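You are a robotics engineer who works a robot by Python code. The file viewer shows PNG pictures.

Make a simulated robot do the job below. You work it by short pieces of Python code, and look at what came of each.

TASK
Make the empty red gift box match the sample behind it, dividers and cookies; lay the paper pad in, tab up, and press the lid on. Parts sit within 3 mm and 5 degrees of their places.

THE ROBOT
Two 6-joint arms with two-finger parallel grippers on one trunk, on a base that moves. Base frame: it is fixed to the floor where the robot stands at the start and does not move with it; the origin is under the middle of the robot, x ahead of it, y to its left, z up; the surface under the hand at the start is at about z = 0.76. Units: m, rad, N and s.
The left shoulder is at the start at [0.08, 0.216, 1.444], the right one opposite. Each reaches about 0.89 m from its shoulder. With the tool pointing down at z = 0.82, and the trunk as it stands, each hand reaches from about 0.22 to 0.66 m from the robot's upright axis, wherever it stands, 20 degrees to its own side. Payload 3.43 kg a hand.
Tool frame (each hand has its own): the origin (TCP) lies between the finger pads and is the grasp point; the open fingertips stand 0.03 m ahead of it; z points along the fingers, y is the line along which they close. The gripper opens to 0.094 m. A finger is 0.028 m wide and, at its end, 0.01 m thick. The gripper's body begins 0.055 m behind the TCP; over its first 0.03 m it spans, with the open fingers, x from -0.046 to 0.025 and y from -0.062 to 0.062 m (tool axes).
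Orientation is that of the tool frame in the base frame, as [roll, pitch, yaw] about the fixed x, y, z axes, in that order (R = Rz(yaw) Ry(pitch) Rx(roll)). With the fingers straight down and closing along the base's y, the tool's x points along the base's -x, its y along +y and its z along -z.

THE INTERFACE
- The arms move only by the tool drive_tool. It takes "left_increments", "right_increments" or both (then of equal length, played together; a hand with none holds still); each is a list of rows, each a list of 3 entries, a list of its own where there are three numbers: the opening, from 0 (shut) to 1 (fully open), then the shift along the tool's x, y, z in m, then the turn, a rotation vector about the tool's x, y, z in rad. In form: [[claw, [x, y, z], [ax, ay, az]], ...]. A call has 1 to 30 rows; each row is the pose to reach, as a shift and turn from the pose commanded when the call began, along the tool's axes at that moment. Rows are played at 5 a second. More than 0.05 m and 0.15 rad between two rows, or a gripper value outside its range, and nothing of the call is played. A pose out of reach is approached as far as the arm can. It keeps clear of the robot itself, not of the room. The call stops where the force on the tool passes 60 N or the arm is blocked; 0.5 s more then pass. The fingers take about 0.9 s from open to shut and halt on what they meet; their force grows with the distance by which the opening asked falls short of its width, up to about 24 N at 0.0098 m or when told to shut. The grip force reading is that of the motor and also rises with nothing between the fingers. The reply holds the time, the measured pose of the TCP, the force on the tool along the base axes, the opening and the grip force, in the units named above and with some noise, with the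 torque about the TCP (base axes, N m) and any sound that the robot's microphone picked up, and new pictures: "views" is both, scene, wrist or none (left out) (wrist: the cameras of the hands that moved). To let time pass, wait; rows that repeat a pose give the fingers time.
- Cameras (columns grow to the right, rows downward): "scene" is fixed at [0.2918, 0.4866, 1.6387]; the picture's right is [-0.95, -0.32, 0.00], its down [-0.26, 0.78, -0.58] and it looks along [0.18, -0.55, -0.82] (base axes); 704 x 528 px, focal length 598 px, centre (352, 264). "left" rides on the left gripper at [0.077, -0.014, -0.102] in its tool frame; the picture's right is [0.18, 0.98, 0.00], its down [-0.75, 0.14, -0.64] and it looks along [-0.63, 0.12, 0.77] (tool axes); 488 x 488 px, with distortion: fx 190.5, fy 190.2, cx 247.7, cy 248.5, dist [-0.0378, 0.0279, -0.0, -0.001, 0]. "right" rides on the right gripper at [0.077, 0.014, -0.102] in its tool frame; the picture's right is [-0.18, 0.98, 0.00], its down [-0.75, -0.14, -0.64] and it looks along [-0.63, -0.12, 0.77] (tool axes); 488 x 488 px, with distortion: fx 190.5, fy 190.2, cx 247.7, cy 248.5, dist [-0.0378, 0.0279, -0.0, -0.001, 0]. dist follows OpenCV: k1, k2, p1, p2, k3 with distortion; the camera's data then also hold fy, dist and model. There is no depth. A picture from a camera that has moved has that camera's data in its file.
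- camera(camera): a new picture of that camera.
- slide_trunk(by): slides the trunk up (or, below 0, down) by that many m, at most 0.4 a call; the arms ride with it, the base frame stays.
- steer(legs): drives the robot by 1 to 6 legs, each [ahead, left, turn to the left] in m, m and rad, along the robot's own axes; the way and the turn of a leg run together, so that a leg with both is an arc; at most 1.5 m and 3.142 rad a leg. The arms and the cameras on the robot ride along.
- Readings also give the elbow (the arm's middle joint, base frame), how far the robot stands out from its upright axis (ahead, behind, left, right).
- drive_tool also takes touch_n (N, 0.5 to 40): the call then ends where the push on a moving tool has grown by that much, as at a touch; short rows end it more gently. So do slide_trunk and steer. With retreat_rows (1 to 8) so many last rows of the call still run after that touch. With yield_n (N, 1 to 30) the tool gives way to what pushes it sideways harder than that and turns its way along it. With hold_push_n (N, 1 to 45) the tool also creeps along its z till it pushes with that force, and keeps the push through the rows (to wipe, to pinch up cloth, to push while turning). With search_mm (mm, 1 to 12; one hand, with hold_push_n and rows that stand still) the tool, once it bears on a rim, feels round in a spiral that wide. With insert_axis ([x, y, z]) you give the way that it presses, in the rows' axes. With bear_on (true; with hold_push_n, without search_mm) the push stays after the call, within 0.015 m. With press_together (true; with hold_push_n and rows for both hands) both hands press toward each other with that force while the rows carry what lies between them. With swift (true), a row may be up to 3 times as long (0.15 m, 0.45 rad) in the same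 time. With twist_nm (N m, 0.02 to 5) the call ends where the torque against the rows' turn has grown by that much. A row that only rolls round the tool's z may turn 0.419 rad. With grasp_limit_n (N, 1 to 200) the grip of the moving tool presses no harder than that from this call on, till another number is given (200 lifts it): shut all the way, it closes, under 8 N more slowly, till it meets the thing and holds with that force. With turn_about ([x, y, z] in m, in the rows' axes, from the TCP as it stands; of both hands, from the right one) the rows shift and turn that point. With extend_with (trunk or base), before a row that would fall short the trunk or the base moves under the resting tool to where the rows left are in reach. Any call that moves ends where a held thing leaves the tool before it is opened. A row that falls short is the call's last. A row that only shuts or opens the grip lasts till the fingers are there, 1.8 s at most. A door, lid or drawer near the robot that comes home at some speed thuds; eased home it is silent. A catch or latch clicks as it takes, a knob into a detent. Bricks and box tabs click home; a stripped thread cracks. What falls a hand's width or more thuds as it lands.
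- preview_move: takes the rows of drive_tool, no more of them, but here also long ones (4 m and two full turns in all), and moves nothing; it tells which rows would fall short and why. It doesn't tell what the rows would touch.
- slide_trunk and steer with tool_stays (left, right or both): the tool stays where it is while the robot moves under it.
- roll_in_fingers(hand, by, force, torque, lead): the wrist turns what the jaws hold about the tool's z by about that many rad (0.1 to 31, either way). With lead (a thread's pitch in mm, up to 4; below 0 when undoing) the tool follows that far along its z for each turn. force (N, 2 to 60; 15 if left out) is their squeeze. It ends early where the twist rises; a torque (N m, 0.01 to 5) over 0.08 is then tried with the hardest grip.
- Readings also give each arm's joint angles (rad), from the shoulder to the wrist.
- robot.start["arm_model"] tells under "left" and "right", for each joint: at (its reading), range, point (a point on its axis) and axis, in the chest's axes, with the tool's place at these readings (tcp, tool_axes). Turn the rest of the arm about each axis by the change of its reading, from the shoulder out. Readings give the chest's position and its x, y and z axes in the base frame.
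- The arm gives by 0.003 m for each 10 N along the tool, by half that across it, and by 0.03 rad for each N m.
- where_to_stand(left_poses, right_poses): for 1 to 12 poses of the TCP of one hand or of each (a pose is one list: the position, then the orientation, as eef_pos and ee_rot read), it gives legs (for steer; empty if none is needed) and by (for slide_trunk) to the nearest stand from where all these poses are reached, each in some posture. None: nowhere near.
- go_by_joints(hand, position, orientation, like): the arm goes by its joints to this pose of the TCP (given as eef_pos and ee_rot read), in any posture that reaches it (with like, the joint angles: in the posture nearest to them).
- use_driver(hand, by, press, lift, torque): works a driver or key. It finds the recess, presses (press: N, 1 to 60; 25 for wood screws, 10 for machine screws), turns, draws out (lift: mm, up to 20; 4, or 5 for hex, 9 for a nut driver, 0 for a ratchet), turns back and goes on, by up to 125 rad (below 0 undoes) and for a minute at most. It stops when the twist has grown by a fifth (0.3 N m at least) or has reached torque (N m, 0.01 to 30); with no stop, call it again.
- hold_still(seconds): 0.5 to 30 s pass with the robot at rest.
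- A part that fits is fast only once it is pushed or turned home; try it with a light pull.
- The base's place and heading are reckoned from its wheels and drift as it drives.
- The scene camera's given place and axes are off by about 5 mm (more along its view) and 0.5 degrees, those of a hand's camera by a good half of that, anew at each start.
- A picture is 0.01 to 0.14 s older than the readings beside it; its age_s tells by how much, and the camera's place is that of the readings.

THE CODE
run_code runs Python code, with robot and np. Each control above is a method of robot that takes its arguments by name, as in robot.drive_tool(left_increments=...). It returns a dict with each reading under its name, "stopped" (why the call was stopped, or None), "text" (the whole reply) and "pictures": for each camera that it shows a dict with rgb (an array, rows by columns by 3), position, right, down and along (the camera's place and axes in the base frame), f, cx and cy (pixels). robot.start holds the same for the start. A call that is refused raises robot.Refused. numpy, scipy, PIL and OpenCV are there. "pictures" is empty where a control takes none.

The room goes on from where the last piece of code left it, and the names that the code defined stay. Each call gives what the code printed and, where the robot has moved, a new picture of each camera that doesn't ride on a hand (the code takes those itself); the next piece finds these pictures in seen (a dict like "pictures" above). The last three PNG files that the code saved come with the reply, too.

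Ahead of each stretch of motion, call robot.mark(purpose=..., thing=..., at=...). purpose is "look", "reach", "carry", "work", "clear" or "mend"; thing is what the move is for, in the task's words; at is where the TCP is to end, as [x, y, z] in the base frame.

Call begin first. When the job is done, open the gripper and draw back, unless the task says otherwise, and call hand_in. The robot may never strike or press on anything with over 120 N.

Request:
begin()

```text
The code runs in /workdir/runs/start0.
time: 0.0
left_eef_pos: [0.5411, 0.1774, 1.0063]
left_ee_rot: [-3.141, 0.001, 3.141]
left_wrist_force: [-0.3, -0.3, 0.1]
left_ft_torque: [-0.01, 0.0, -0.04]
left_opening: 0.0938
left_gripper_force: 0.0
left_joint angles: [-0.082, 0.342, 0.0, 1.651, 0.0, -1.993, 0.082]
left_elbow: [0.237, 0.2033, 1.1163]
right_eef_pos: [0.6, -0.2627, 0.9852]
right_ee_rot: [3.142, 0.001, 3.14]
right_wrist_force: [0.0, 0.6, 0.4]
right_ft_torque: [0.03, -0.01, 0.0]
right_opening: 0.094
right_gripper_force: 0.0
right_joint angles: [0.089, 0.501, 0.0, 1.33, 0.0, -1.833, -0.089]
right_elbow: [0.2879, -0.2344, 1.1448]
trunk travel left (down, up): [-0.775, 0.065]
robot x, y, heading: [0.0032, -0.0003, 0.002]
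stands out: [0.647, 0.332, 0.304, 0.324]
chest position: [0.0014, -0.0009, 1.4442]
chest axes: [[1.0, 0.0, -0.0003], [0.0, 1.0, 0.0], [0.0003, 0.0, 1.0]]
at 0 s; pictures: scene
```

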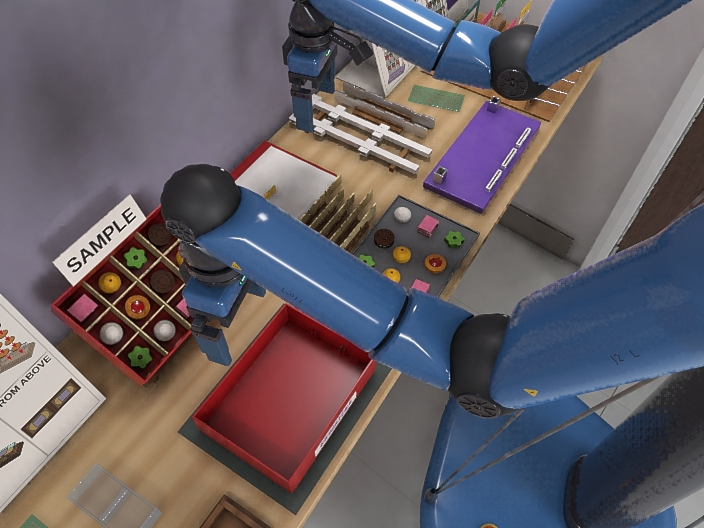

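```python
import os, json
from PIL import Image
print(robot.start.keys())
for k,v in robot.start.items():
    if k not in ('pictures','text'): print(k, v)
P={}
for c in ['scene','left','right']:
    r=robot.camera(camera=c)
    p=r['pictures'][c]; P[c]=p
    print(c,{k:v for k,v in p.items() if k!='rgb'})
    im=Image.fromarray(p['rgb']); im=im.resize((im.width*2,im.height*2),Image.LANCZOS); im.save(f'{c}0.png')
print(os.getcwd(), os.listdir('.'))
```

```text
dict_keys(['stopped', 'text', 'time', 'left_eef_pos', 'left_ee_rot', 'left_wrist_force', 'left_ft_torque', 'left_opening', 'left_gripper_force', 'left_joint angles', 'left_elbow', 'right_eef_pos', 'right_ee_rot', 'right_wrist_force', 'right_ft_torque', 'right_opening', 'right_gripper_force', 'right_joint angles', 'right_elbow', 'trunk travel left (down, up)', 'robot x, y, heading', 'stands out', 'chest position', 'chest axes', 'pictures', 'arm_model'])
stopped None
time 0.0
left_eef_pos [0.5411, 0.1774, 1.0063]
left_ee_rot [-3.141, 0.001, 3.141]
left_wrist_force [-0.3, -0.3, 0.1]
left_ft_torque [-0.01, 0.0, -0.04]
left_opening 0.0938
left_gripper_force 0.0
left_joint angles [-0.082, 0.342, 0.0, 1.651, 0.0, -1.993, 0.082]
left_elbow [0.237, 0.2033, 1.1163]
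right_eef_pos [0.6, -0.2627, 0.9852]
right_ee_rot [3.142, 0.001, 3.14]
right_wrist_force [0.0, 0.6, 0.4]
right_ft_torque [0.03, -0.01, 0.0]
right_opening 0.094
right_gripper_force 0.0
right_joint angles [0.089, 0.501, 0.0, 1.33, 0.0, -1.833, -0.089]
right_elbow [0.2879, -0.2344, 1.1448]
trunk travel left (down, up) [-0.775, 0.065]
robot x, y, heading [0.0032, -0.0003, 0.002]
stands out [0.647, 0.332, 0.304, 0.324]
chest position [0.0014, -0.0009, 1.4442]
chest axes [[1.0, 0.0, -0.0003], [0.0, 1.0, 0.0], [0.0003, 0.0, 1.0]]
arm_model {'left': {'at': [-0.08203, 0.34208, 0.0, 1.65073, 0.0, -1.99282, 0.08203], 'range': [[-1.8675, 1.8675], [-1.15192, 2.16421], [0.0, 0.0], [0.03491, 2.56563], [-2.86234, 2.86234], [-2.00713, 2.00713], [-3.00197, 3.00197]], 'point': [[0.0796, 0.2157, 0.1021], [0.0796, 0.2157, 0.0002], [0.116, 0.2127, -0.1022], [0.2356, 0.2028, -0.3288], [0.3431, 0.194, -0.3209], [0.5394, 0.1779, -0.2323], [0.5395, 0.1779, -0.3023]], 'axis': [[-0.0003, 0.0, 1.0], [-0.0819, -0.9966, 0.0], [0.0, 0.0, 0.0], [-0.0819, -0.9966, 0.0], [-0.9091, 0.0747, -0.4099], [-0.0819, -0.9966, 0.0], [-0.0003, 0.0, 1.0]], 'slides': [False, False, False, False, False, False, False], 'tcp': [0.5395, 0.1779, -0.4373], 'tool_axes': [[-1.0, 0.0, -0.0003], [0.0, 1.0, 0.0], [0.0003, 0.0, -1.0]]}, 'right': {'at': [0.08901, 0.50143, 0.0, 1.33046, 0.0, -1.8319, -0.08884], 'range': [[-1.8675, 1.8675], [-1.15192, 2.16421], [0.0, 0.0], [0.03491, 2.56563], [-2.86234, 2.86234], [-2.00713, 2.00713], [-3.00197, 3.00197]], 'point': [[0.0796, -0.2156, 0.1021], [0.0796, -0.2156, 0.0002], [0.1317, -0.2202, -0.0951], [0.2856, -0.234, -0.2997], [0.3929, -0.2435, -0.3092], [0.6006, -0.2621, -0.2534], [0.6007, -0.2621, -0.3234]], 'axis': [[0.0003, 0.0, -1.0], [-0.0888, -0.996, 0.0], [0.0, 0.0, 0.0], [-0.0888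, -0.996, 0.0], [0.9622, -0.0858, 0.2585], [-0.0888, -0.996, 0.0], [0.0003, -0.0001, -1.0]], 'slides': [False, False, False, False, False, False, False], 'tcp': [0.6007, -0.2621, -0.4584], 'tool_axes': [[-1.0, 0.0001, -0.0003], [0.0001, 1.0, -0.0001], [0.0003, -0.0001, -1.0]]}}
scene {'position': array([0.2918, 0.4866, 1.6387]), 'right': array([-0.9491, -0.315 ,  0.    ]), 'down': array([-0.2574,  0.7754, -0.5767]), 'along': array([ 0.1817, -0.5473, -0.8169]), 'f': 597.9, 'cx': 352.0, 'cy': 264.0, 'age_s': 0.023}
left {'position': array([0.4641, 0.164 , 1.1072]), 'right': array([-0.1844,  0.9828, -0.0013]), 'down': array([0.754 , 0.1423, 0.6412]), 'along': array([ 0.6304,  0.1172, -0.7674]), 'f': 190.5, 'cx': 247.7, 'cy': 248.5, 'fy': 190.2, 'dist': array([-0.0378,  0.0279, -0.    , -0.001 ,  0.    ]), 'model': 'radial', 'age_s': 0.018}
right {'position': array([ 0.5251, -0.2476,  1.0856]), 'right': array([ 1.848e-01,  9.828e-01, -9.000e-04]), 'down': array([ 0.7549, -0.1414,  0.6404]), 'along': array([ 0.6293, -0.1191, -0.768 ]), 'f': 190.5, 'cx': 247.7, 'cy': 248.5, 'fy': 190.2, 'dist': array([-0.0378,  0.0279, -0.    , -0.001 ,  0.    ]), 'model': 'radial', 'age_s': 0.046}
/workdir/runs/start0 ['now.json', '.link', 'left0.png', '.new', '.mark', '.shown', 'right0.png', 'scene0.png', 'printed.txt', 'pics']
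at 0 s; pictures: scene0.png, left0.png, right0.png
```

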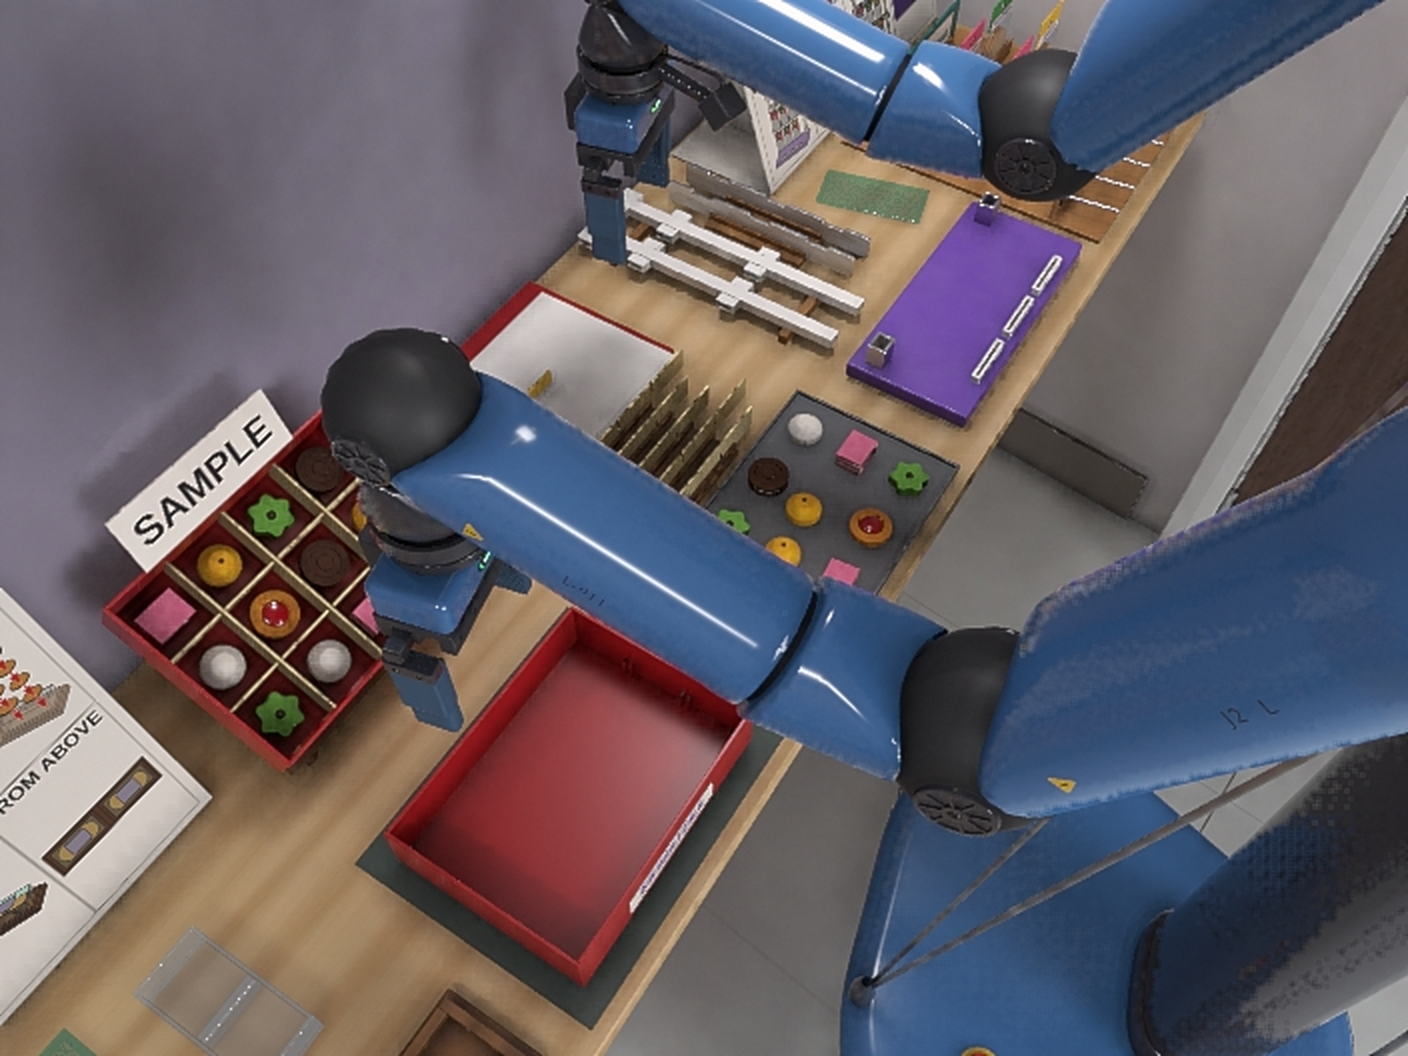

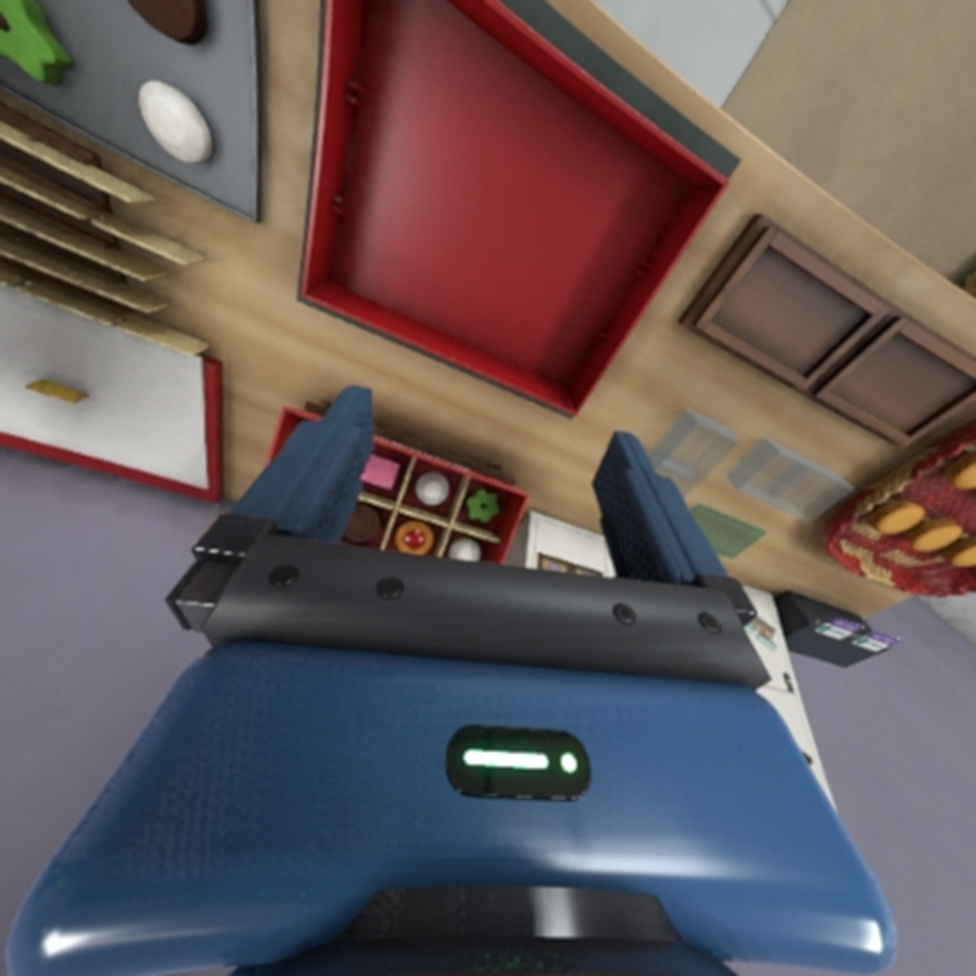

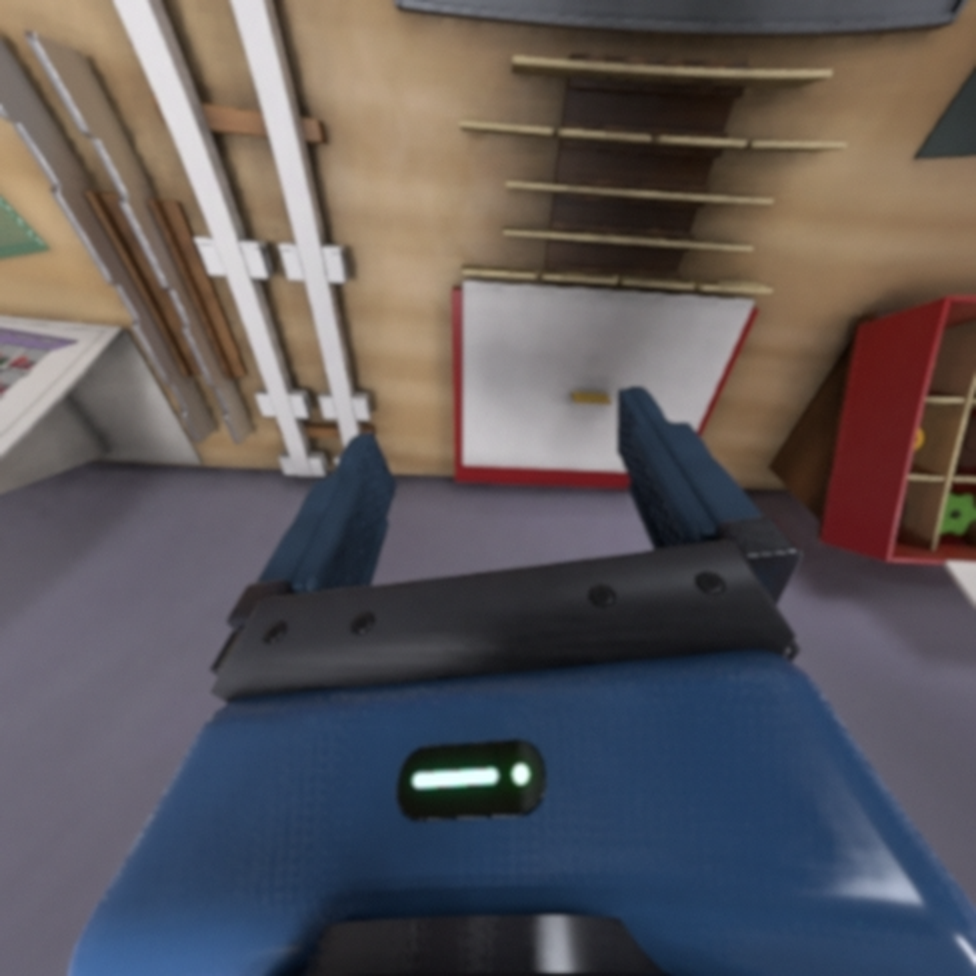

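```python
lib = r'''
import numpy as np, cv2, pickle
from PIL import Image, ImageDraw
from scipy.spatial.transform import Rotation as Rot
def camR(p):
    R=np.stack([p['right'],p['down'],p['along']],1).astype(float)
    U,S,Vt=np.linalg.svd(R); return U@Vt
def camK(p):
    return np.array([[p['f'],0,p['cx']],[0,p.get('fy',p['f']),p['cy']],[0,0,1.]]), np.array(p.get('dist',np.zeros(5)),float)
def proj(p,X):
    X=np.asarray(X,float); sh=X.shape[:-1]
    Y=(X.reshape(-1,3)-p['position'])@camR(p)
    K,d=camK(p)
    z=np.maximum(Y[:,2],1e-6)
    x=Y[:,0]/z; y=Y[:,1]/z; r2=x*x+y*y
    k=1+d[0]*r2+d[1]*r2*r2+d[4]*r2**3
    xd=x*k+2*d[2]*x*y+d[3]*(r2+2*x*x); yd=y*k+d[2]*(r2+2*y*y)+2*d[3]*x*y
    return np.stack([K[0,0]*xd+K[0,2],K[1,1]*yd+K[1,2]],1).reshape(sh+(2,))
def ray(p,uv):
    uv=np.asarray(uv,float); sh=uv.shape[:-1]; uv=uv.reshape(-1,2)
    K,d=camK(p)
    xd=(uv[:,0]-K[0,2])/K[0,0]; yd=(uv[:,1]-K[1,2])/K[1,1]
    x=xd.copy(); y=yd.copy()
    for i in range(60):
        r2=x*x+y*y; k=1+d[0]*r2+d[1]*r2*r2+d[4]*r2**3
        x=0.5*x+0.5*(xd-2*d[2]*x*y-d[3]*(r2+2*x*x))/k; y=0.5*y+0.5*(yd-d[2]*(r2+2*y*y)-2*d[3]*x*y)/k
    D=np.stack([x,y,np.ones_like(x)],1)@camR(p).T
    D/=np.linalg.norm(D,axis=1,keepdims=True)
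    return D.reshape(sh+(3,))
def onz(p,uv,z):
    D=ray(p,uv); t=(z-p['position'][2])/D[...,2]
    return p['position']+D*t[...,None]
def tri(obs):
    A=np.zeros((3,3)); b=np.zeros(3)
    for p,uv in obs:
        d=ray(p,uv); M=np.eye(3)-np.outer(d,d); A+=M; b+=M@p['position']
    X=np.linalg.solve(A,b)
    return X,[np.round(proj(p,X)-np.array(uv),2) for p,uv in obs]
def ortho(p,x0,x1,y0,y1,z,res=0.0005,name=None,grid=0.02):
    # top view: up = +x, left = +y
    xs=np.arange(x1,x0,-res); ys=np.arange(y1,y0,-res)
    XX,YY=np.meshgrid(xs,ys,indexing='ij')
    uv=proj(p,np.stack([XX,YY,np.full_like(XX,z)],-1)).astype(np.float32)
    im=cv2.remap(p['rgb'],uv[...,0],uv[...,1],cv2.INTER_CUBIC)
    I=Image.fromarray(im)
    if grid:
        d=ImageDraw.Draw(I)
        for x in np.arange(np.ceil(x0/grid)*grid,x1,grid):
            r=(x1-x)/res; d.text((2,r-5),f'{x:.3f}',fill=(255,255,0))
            for y in np.arange(np.ceil(y0/grid)*grid,y1,grid):
                c=(y1-y)/res; d.line([c-2,r,c+2,r],fill=(0,255,255)); d.line([c,r-2,c,r+2],fill=(0,255,255))
        for y in np.arange(np.ceil(y0/grid)*grid,y1,grid):
            d.text(((y1-y)/res-14,2),f'{y:.3f}',fill=(255,255,0))
    if name: I.save(name)
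    return I
def crop(p,u0,v0,u1,v1,s=6,name=None,pts=None,lines=None,step=10,gamma=1.0):
    a=p['rgb'][v0:v1,u0:u1]
    if gamma!=1.0: a=(255*(a/255.)**gamma).astype(np.uint8)
    I=Image.fromarray(a).resize(((u1-u0)*s,(v1-v0)*s),Image.BICUBIC)
    d=ImageDraw.Draw(I)
    f=lambda q:((q[0]-u0+0.5)*s,(q[1]-v0+0.5)*s)
    if step:
        for u in range(-(-u0//step)*step,u1,step):
            x=(u-u0+0.5)*s; d.line([x,0,x,6],fill=(255,255,0)); d.text((x-8,8),str(u),fill=(255,255,0))
        for v in range(-(-v0//step)*step,v1,step):
            y=(v-v0+0.5)*s; d.line([0,y,6,y],fill=(255,255,0)); d.text((8,y-5),str(v),fill=(255,255,0))
    if pts is not None:
        for q in pts:
            x,y=f(q); d.ellipse([x-2,y-2,x+2,y+2],outline=(0,255,255))
    if lines is not None:
        for L in lines:
            d.line([f(q) for q in L],fill=(0,255,255))
    if name: I.save(name)
    return I
def seg3(p,A,B,n=16):
    return proj(p,np.linspace(np.array(A,float),np.array(B,float),n))
'''
open('lib.py','w').write(lib); exec(lib)
pics={'s0':P['scene'],'l0':P['left'],'r0':P['right']}
crop(P['scene'],40,180,240,400,5,'a.png')
crop(P['scene'],220,120,500,310,5,'b.png')
crop(P['right'],200,0,460,260,5,'c.png')
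```

```text
at 0 s; pictures: a.png, b.png, c.png
```

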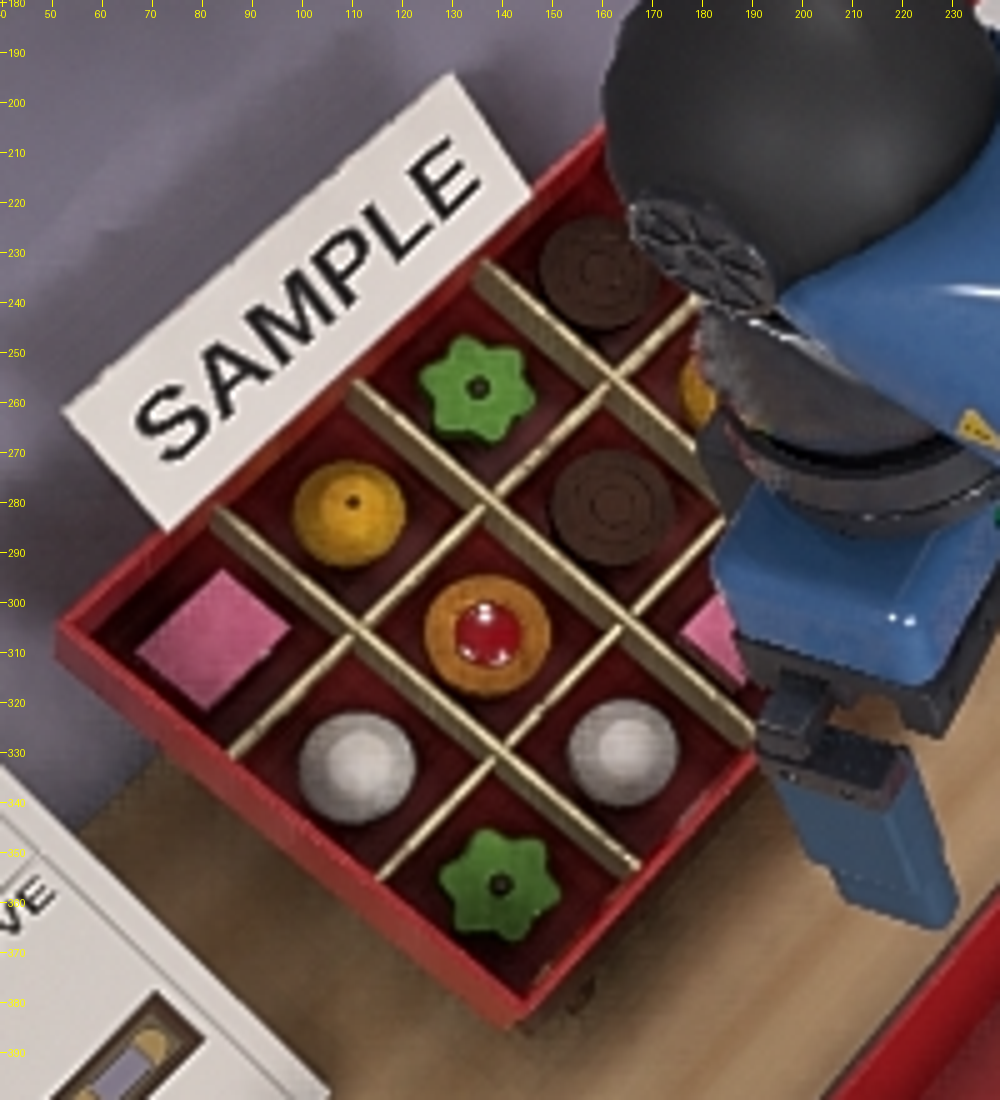

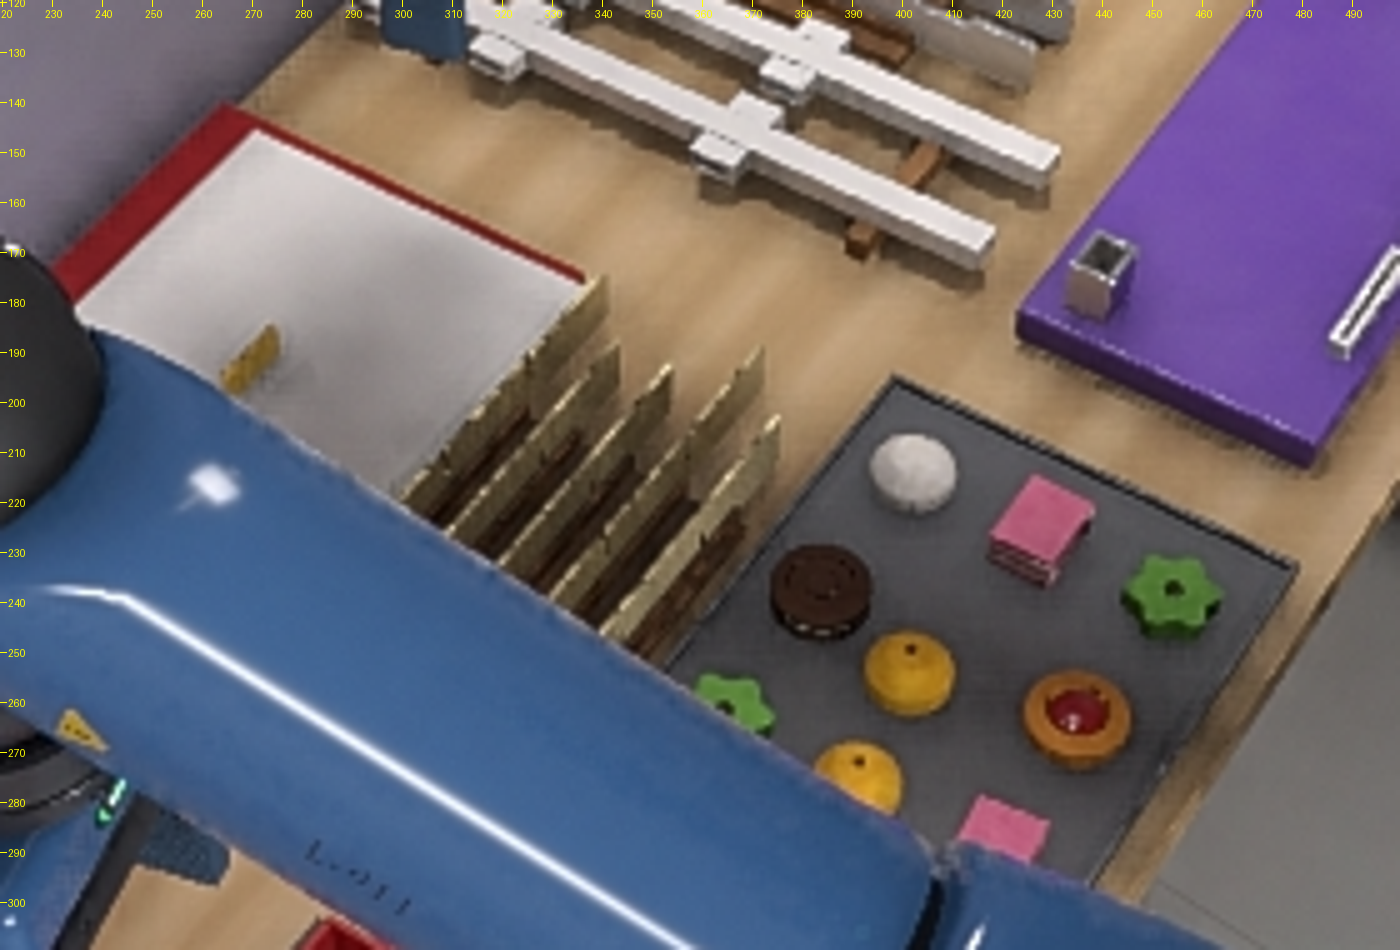

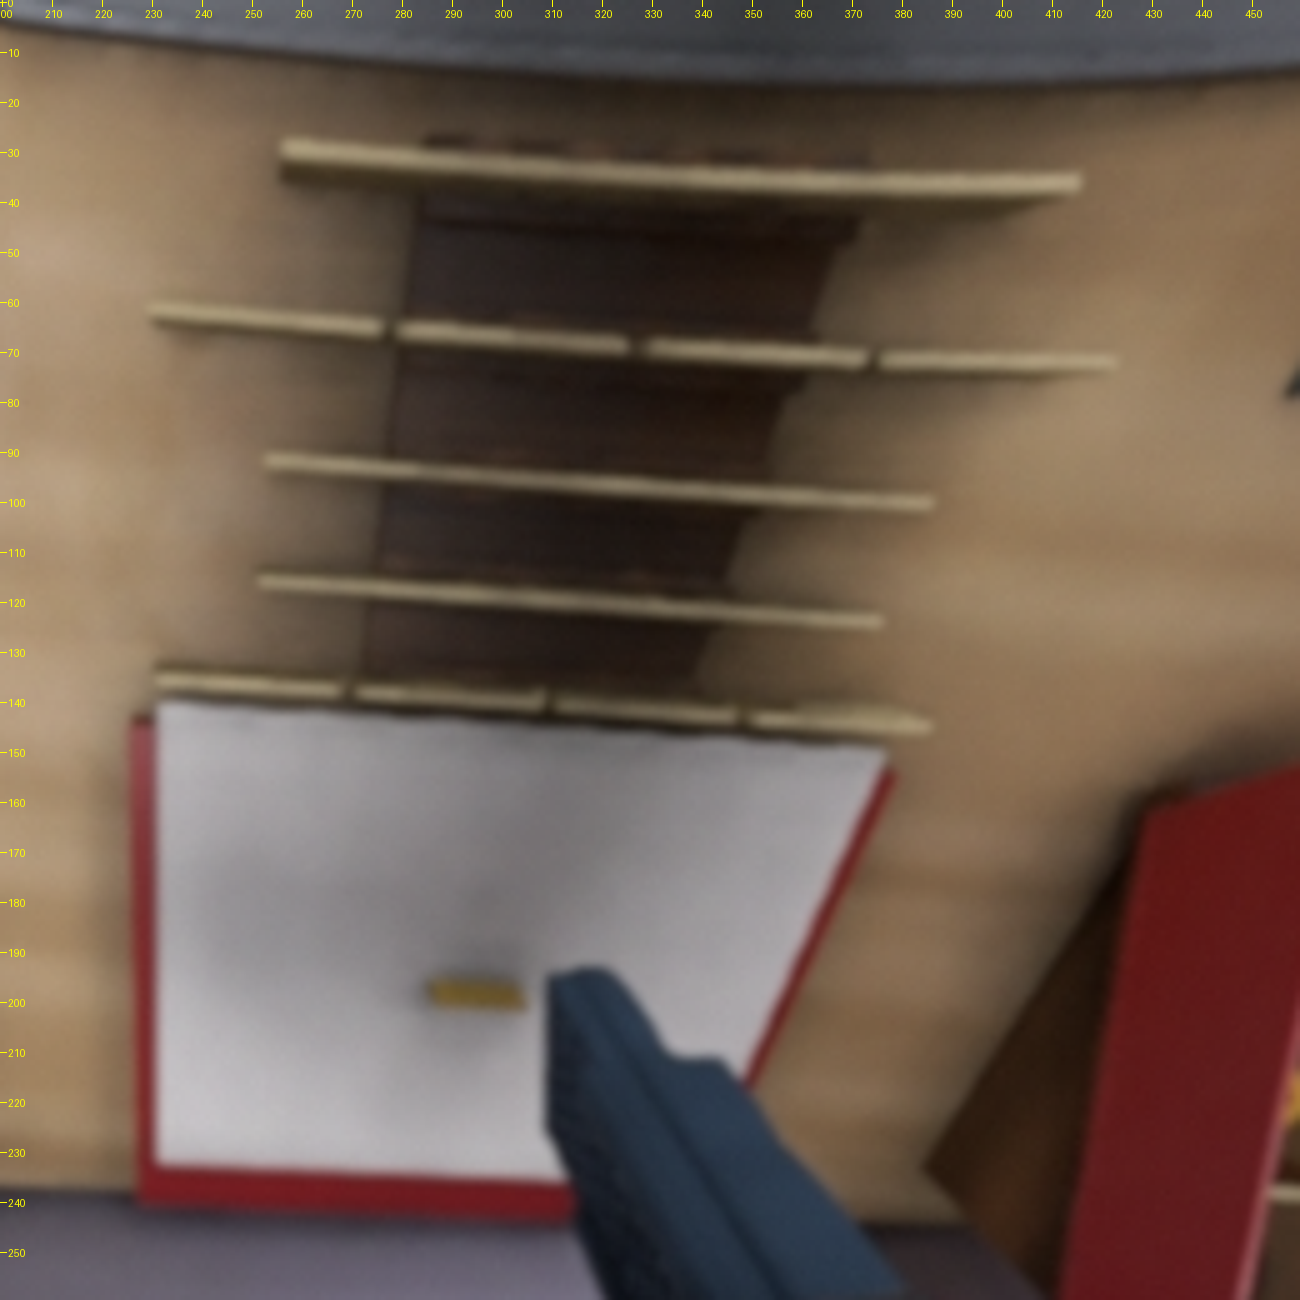

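```python
s0,l0,r0=pics['s0'],pics['l0'],pics['r0']
ortho(s0,0.25,0.85,-0.45,0.45,0.76,0.0007,'a.png',0.05)
ortho(l0,0.25,0.85,-0.35,0.45,0.76,0.0007,'b.png',0.05)
crop(l0,130,0,390,230,5,'c.png',gamma=0.7)
for nm,a,b in [('long1 R top',(340.5,175),(231,135.5)),('s1',(343,188.5),(251,115.5)),('s2',(353.5,192.5),(252.5,91.5)),('long2',(372,189),(229.5,62)),('s3',(375,203.5),(256,29)),('padfar',(270.5,145.5),(230.5,232.5)),('lidfar',(264.5,140.5),(227.5,240)),('tabR',(274,184.5),(286,198.5))]:
    print(nm,tri([(s0,a),(r0,b)]))
for nm,a,b in [('box FR',(286.5,303.5),(151,148)),('box FL',(193.5,416),(287,207)),('box NL',(292,485),(364,90))]:
    print(nm,tri([(s0,a),(l0,b)]))
```

```text
long1 R top (array([ 0.56794822, -0.27862684,  0.78693689]), [array([0.72, 0.1 ]), array([0.46, 1.07])])
s1 (array([ 0.55130497, -0.24735805,  0.78644654]), [array([1.13, 0.11]), array([0.7 , 1.83])])
s2 (array([ 0.5279621 , -0.24124174,  0.78995185]), [array([1.22, 0.02]), array([0.88, 2.19])])
long2 (array([ 0.49810366, -0.26229332,  0.78855149]), [array([ 1.01, -0.13]), array([1.05, 2.11])])
s3 (array([ 0.48135362, -0.22924071,  0.78887503]), [array([ 1.34, -0.19]), array([1.26, 3.39])])
padfar (array([ 0.73578379, -0.32258544,  0.77333439]), [array([0.62, 0.61]), array([-0.02,  0.87])])
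lidfar (array([ 0.75425564, -0.33379602,  0.77160356]), [array([0.59, 0.65]), array([-0.05,  0.85])])
tabR (array([ 0.67707237, -0.21065215,  0.78966451]), [array([1.78, 1.11]), array([0.2, 2.4])])
box FR (array([0.54904645, 0.04312987, 0.81732534]), [array([0.49, 0.11]), array([0.14, 0.65])])
box FL (array([0.6053097 , 0.25821646, 0.81175573]), [array([1.21, 0.78]), array([-0.42,  1.16])])
box NL (array([0.43772632, 0.30192904, 0.80917345]), [array([ 0.37, -0.01]), array([-0.08,  0.54])])
at 0 s; pictures: a.png, b.png, c.png
```

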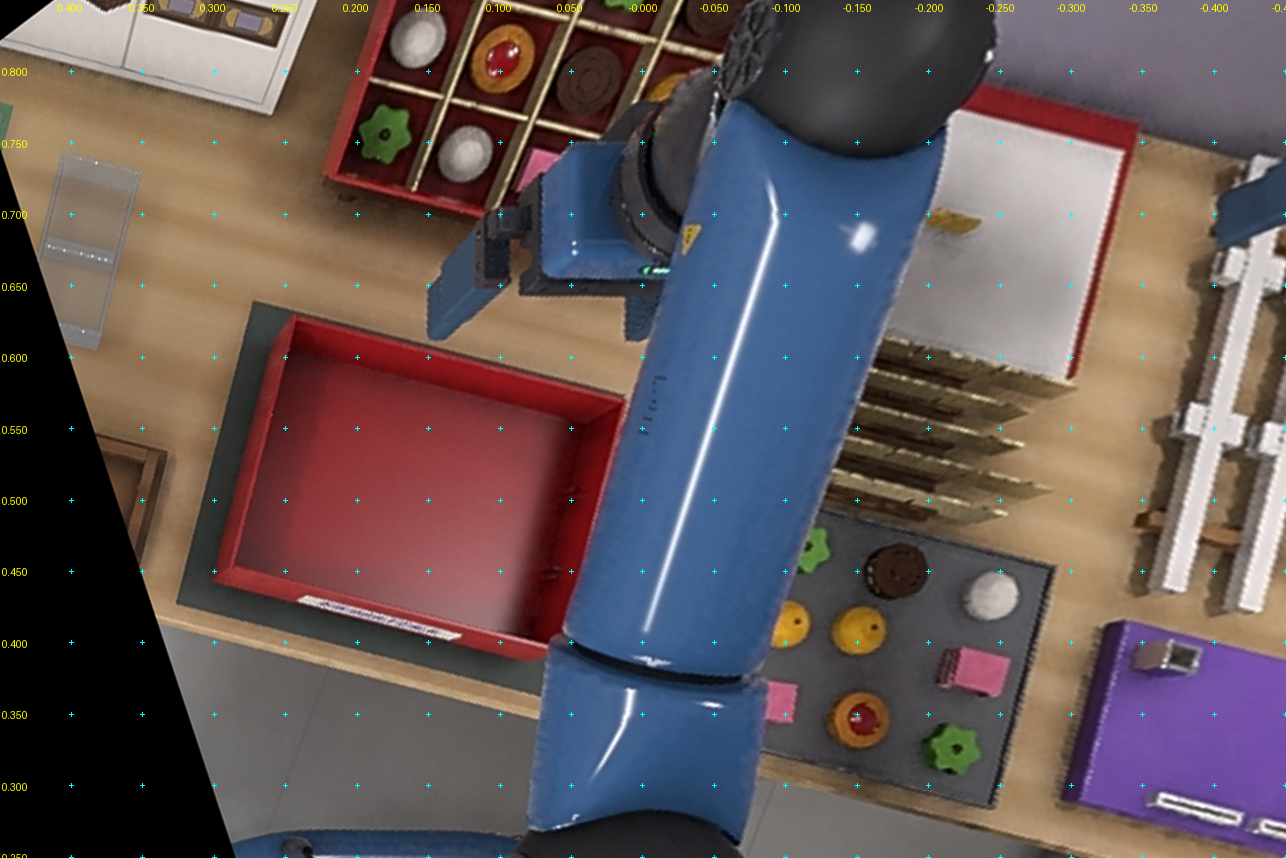

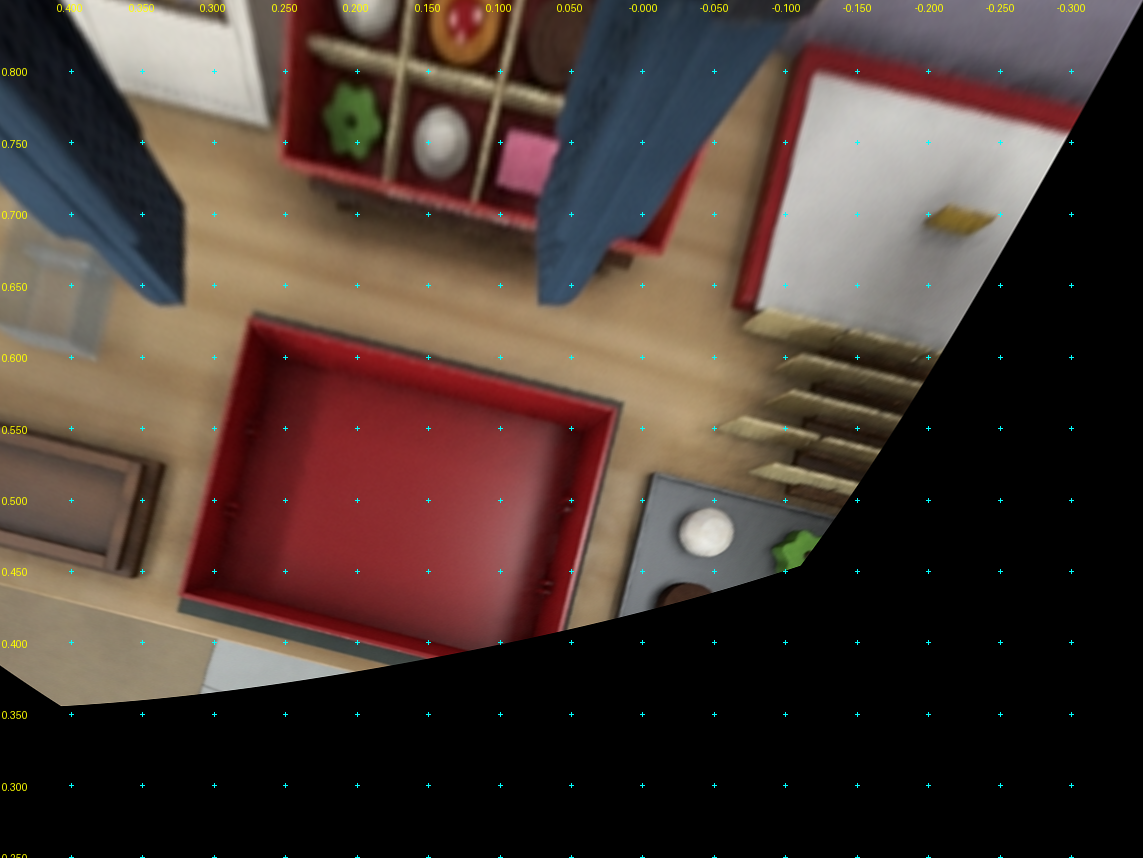

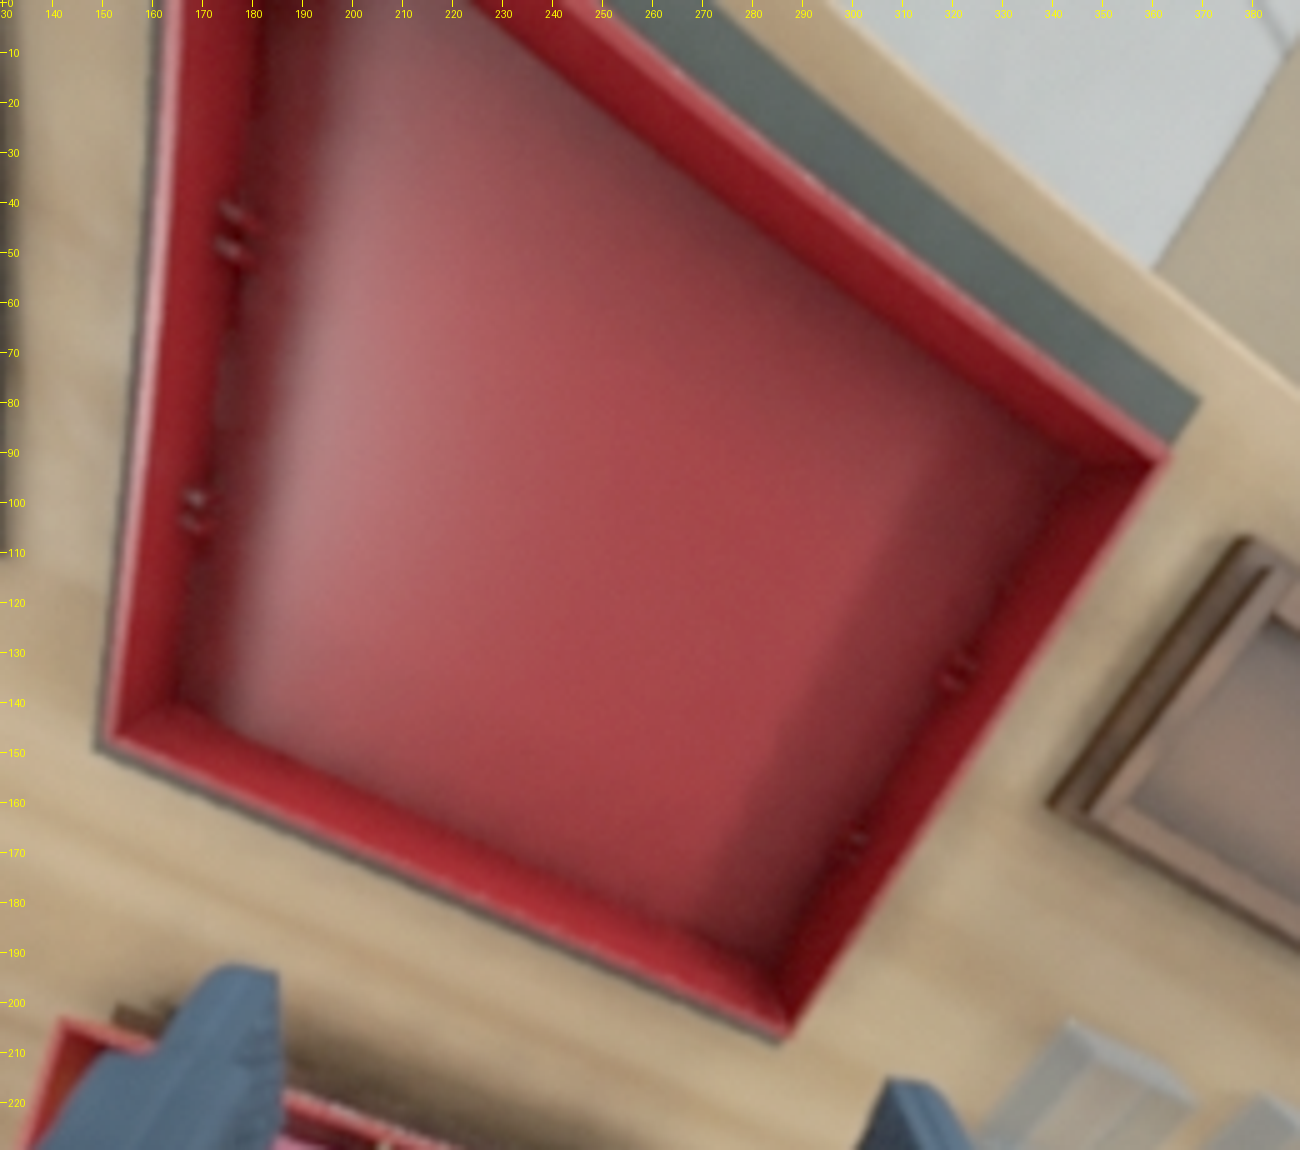

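```python
crop(l0,0,90,140,260,8,'a.png',gamma=0.8)
crop(s0,225,130,345,230,10,'b.png',gamma=0.8)
crop(r0,215,125,395,255,7,'c.png',gamma=0.7)
for nm,a,b in [('lid FL',(109.5,249.5),None)]:
    for z in (0.75,0.76,0.77,0.78): print(z,onz(l0,a,z),onz(l0,(102.5,243),z),onz(l0,(110,180),z))
print('mat NL',tri([(s0,(296.5,513)),(l0,(369.5,79.5))]))
```

```text
0.75 [ 0.82436154 -0.11795885  0.75      ] [ 0.80549121 -0.12893927  0.75      ] [ 0.63927421 -0.06909092  0.75      ]
0.76 [ 0.81427583 -0.11006527  0.76      ] [ 0.79593379 -0.12073829  0.76      ] [ 0.63437012 -0.06256542  0.76      ]
0.77 [ 0.80419012 -0.10217168  0.77      ] [ 0.78637636 -0.1125373   0.77      ] [ 0.62946602 -0.05603991  0.77      ]
0.78 [ 0.79410442 -0.0942781   0.78      ] [ 0.77681894 -0.10433631  0.78      ] [ 0.62456193 -0.04951441  0.78      ]
mat NL (array([0.42440999, 0.32434154, 0.76407206]), [array([ 1.5, -0.1]), array([-0.3 ,  2.08])])
at 0 s; pictures: a.png, b.png, c.png
```

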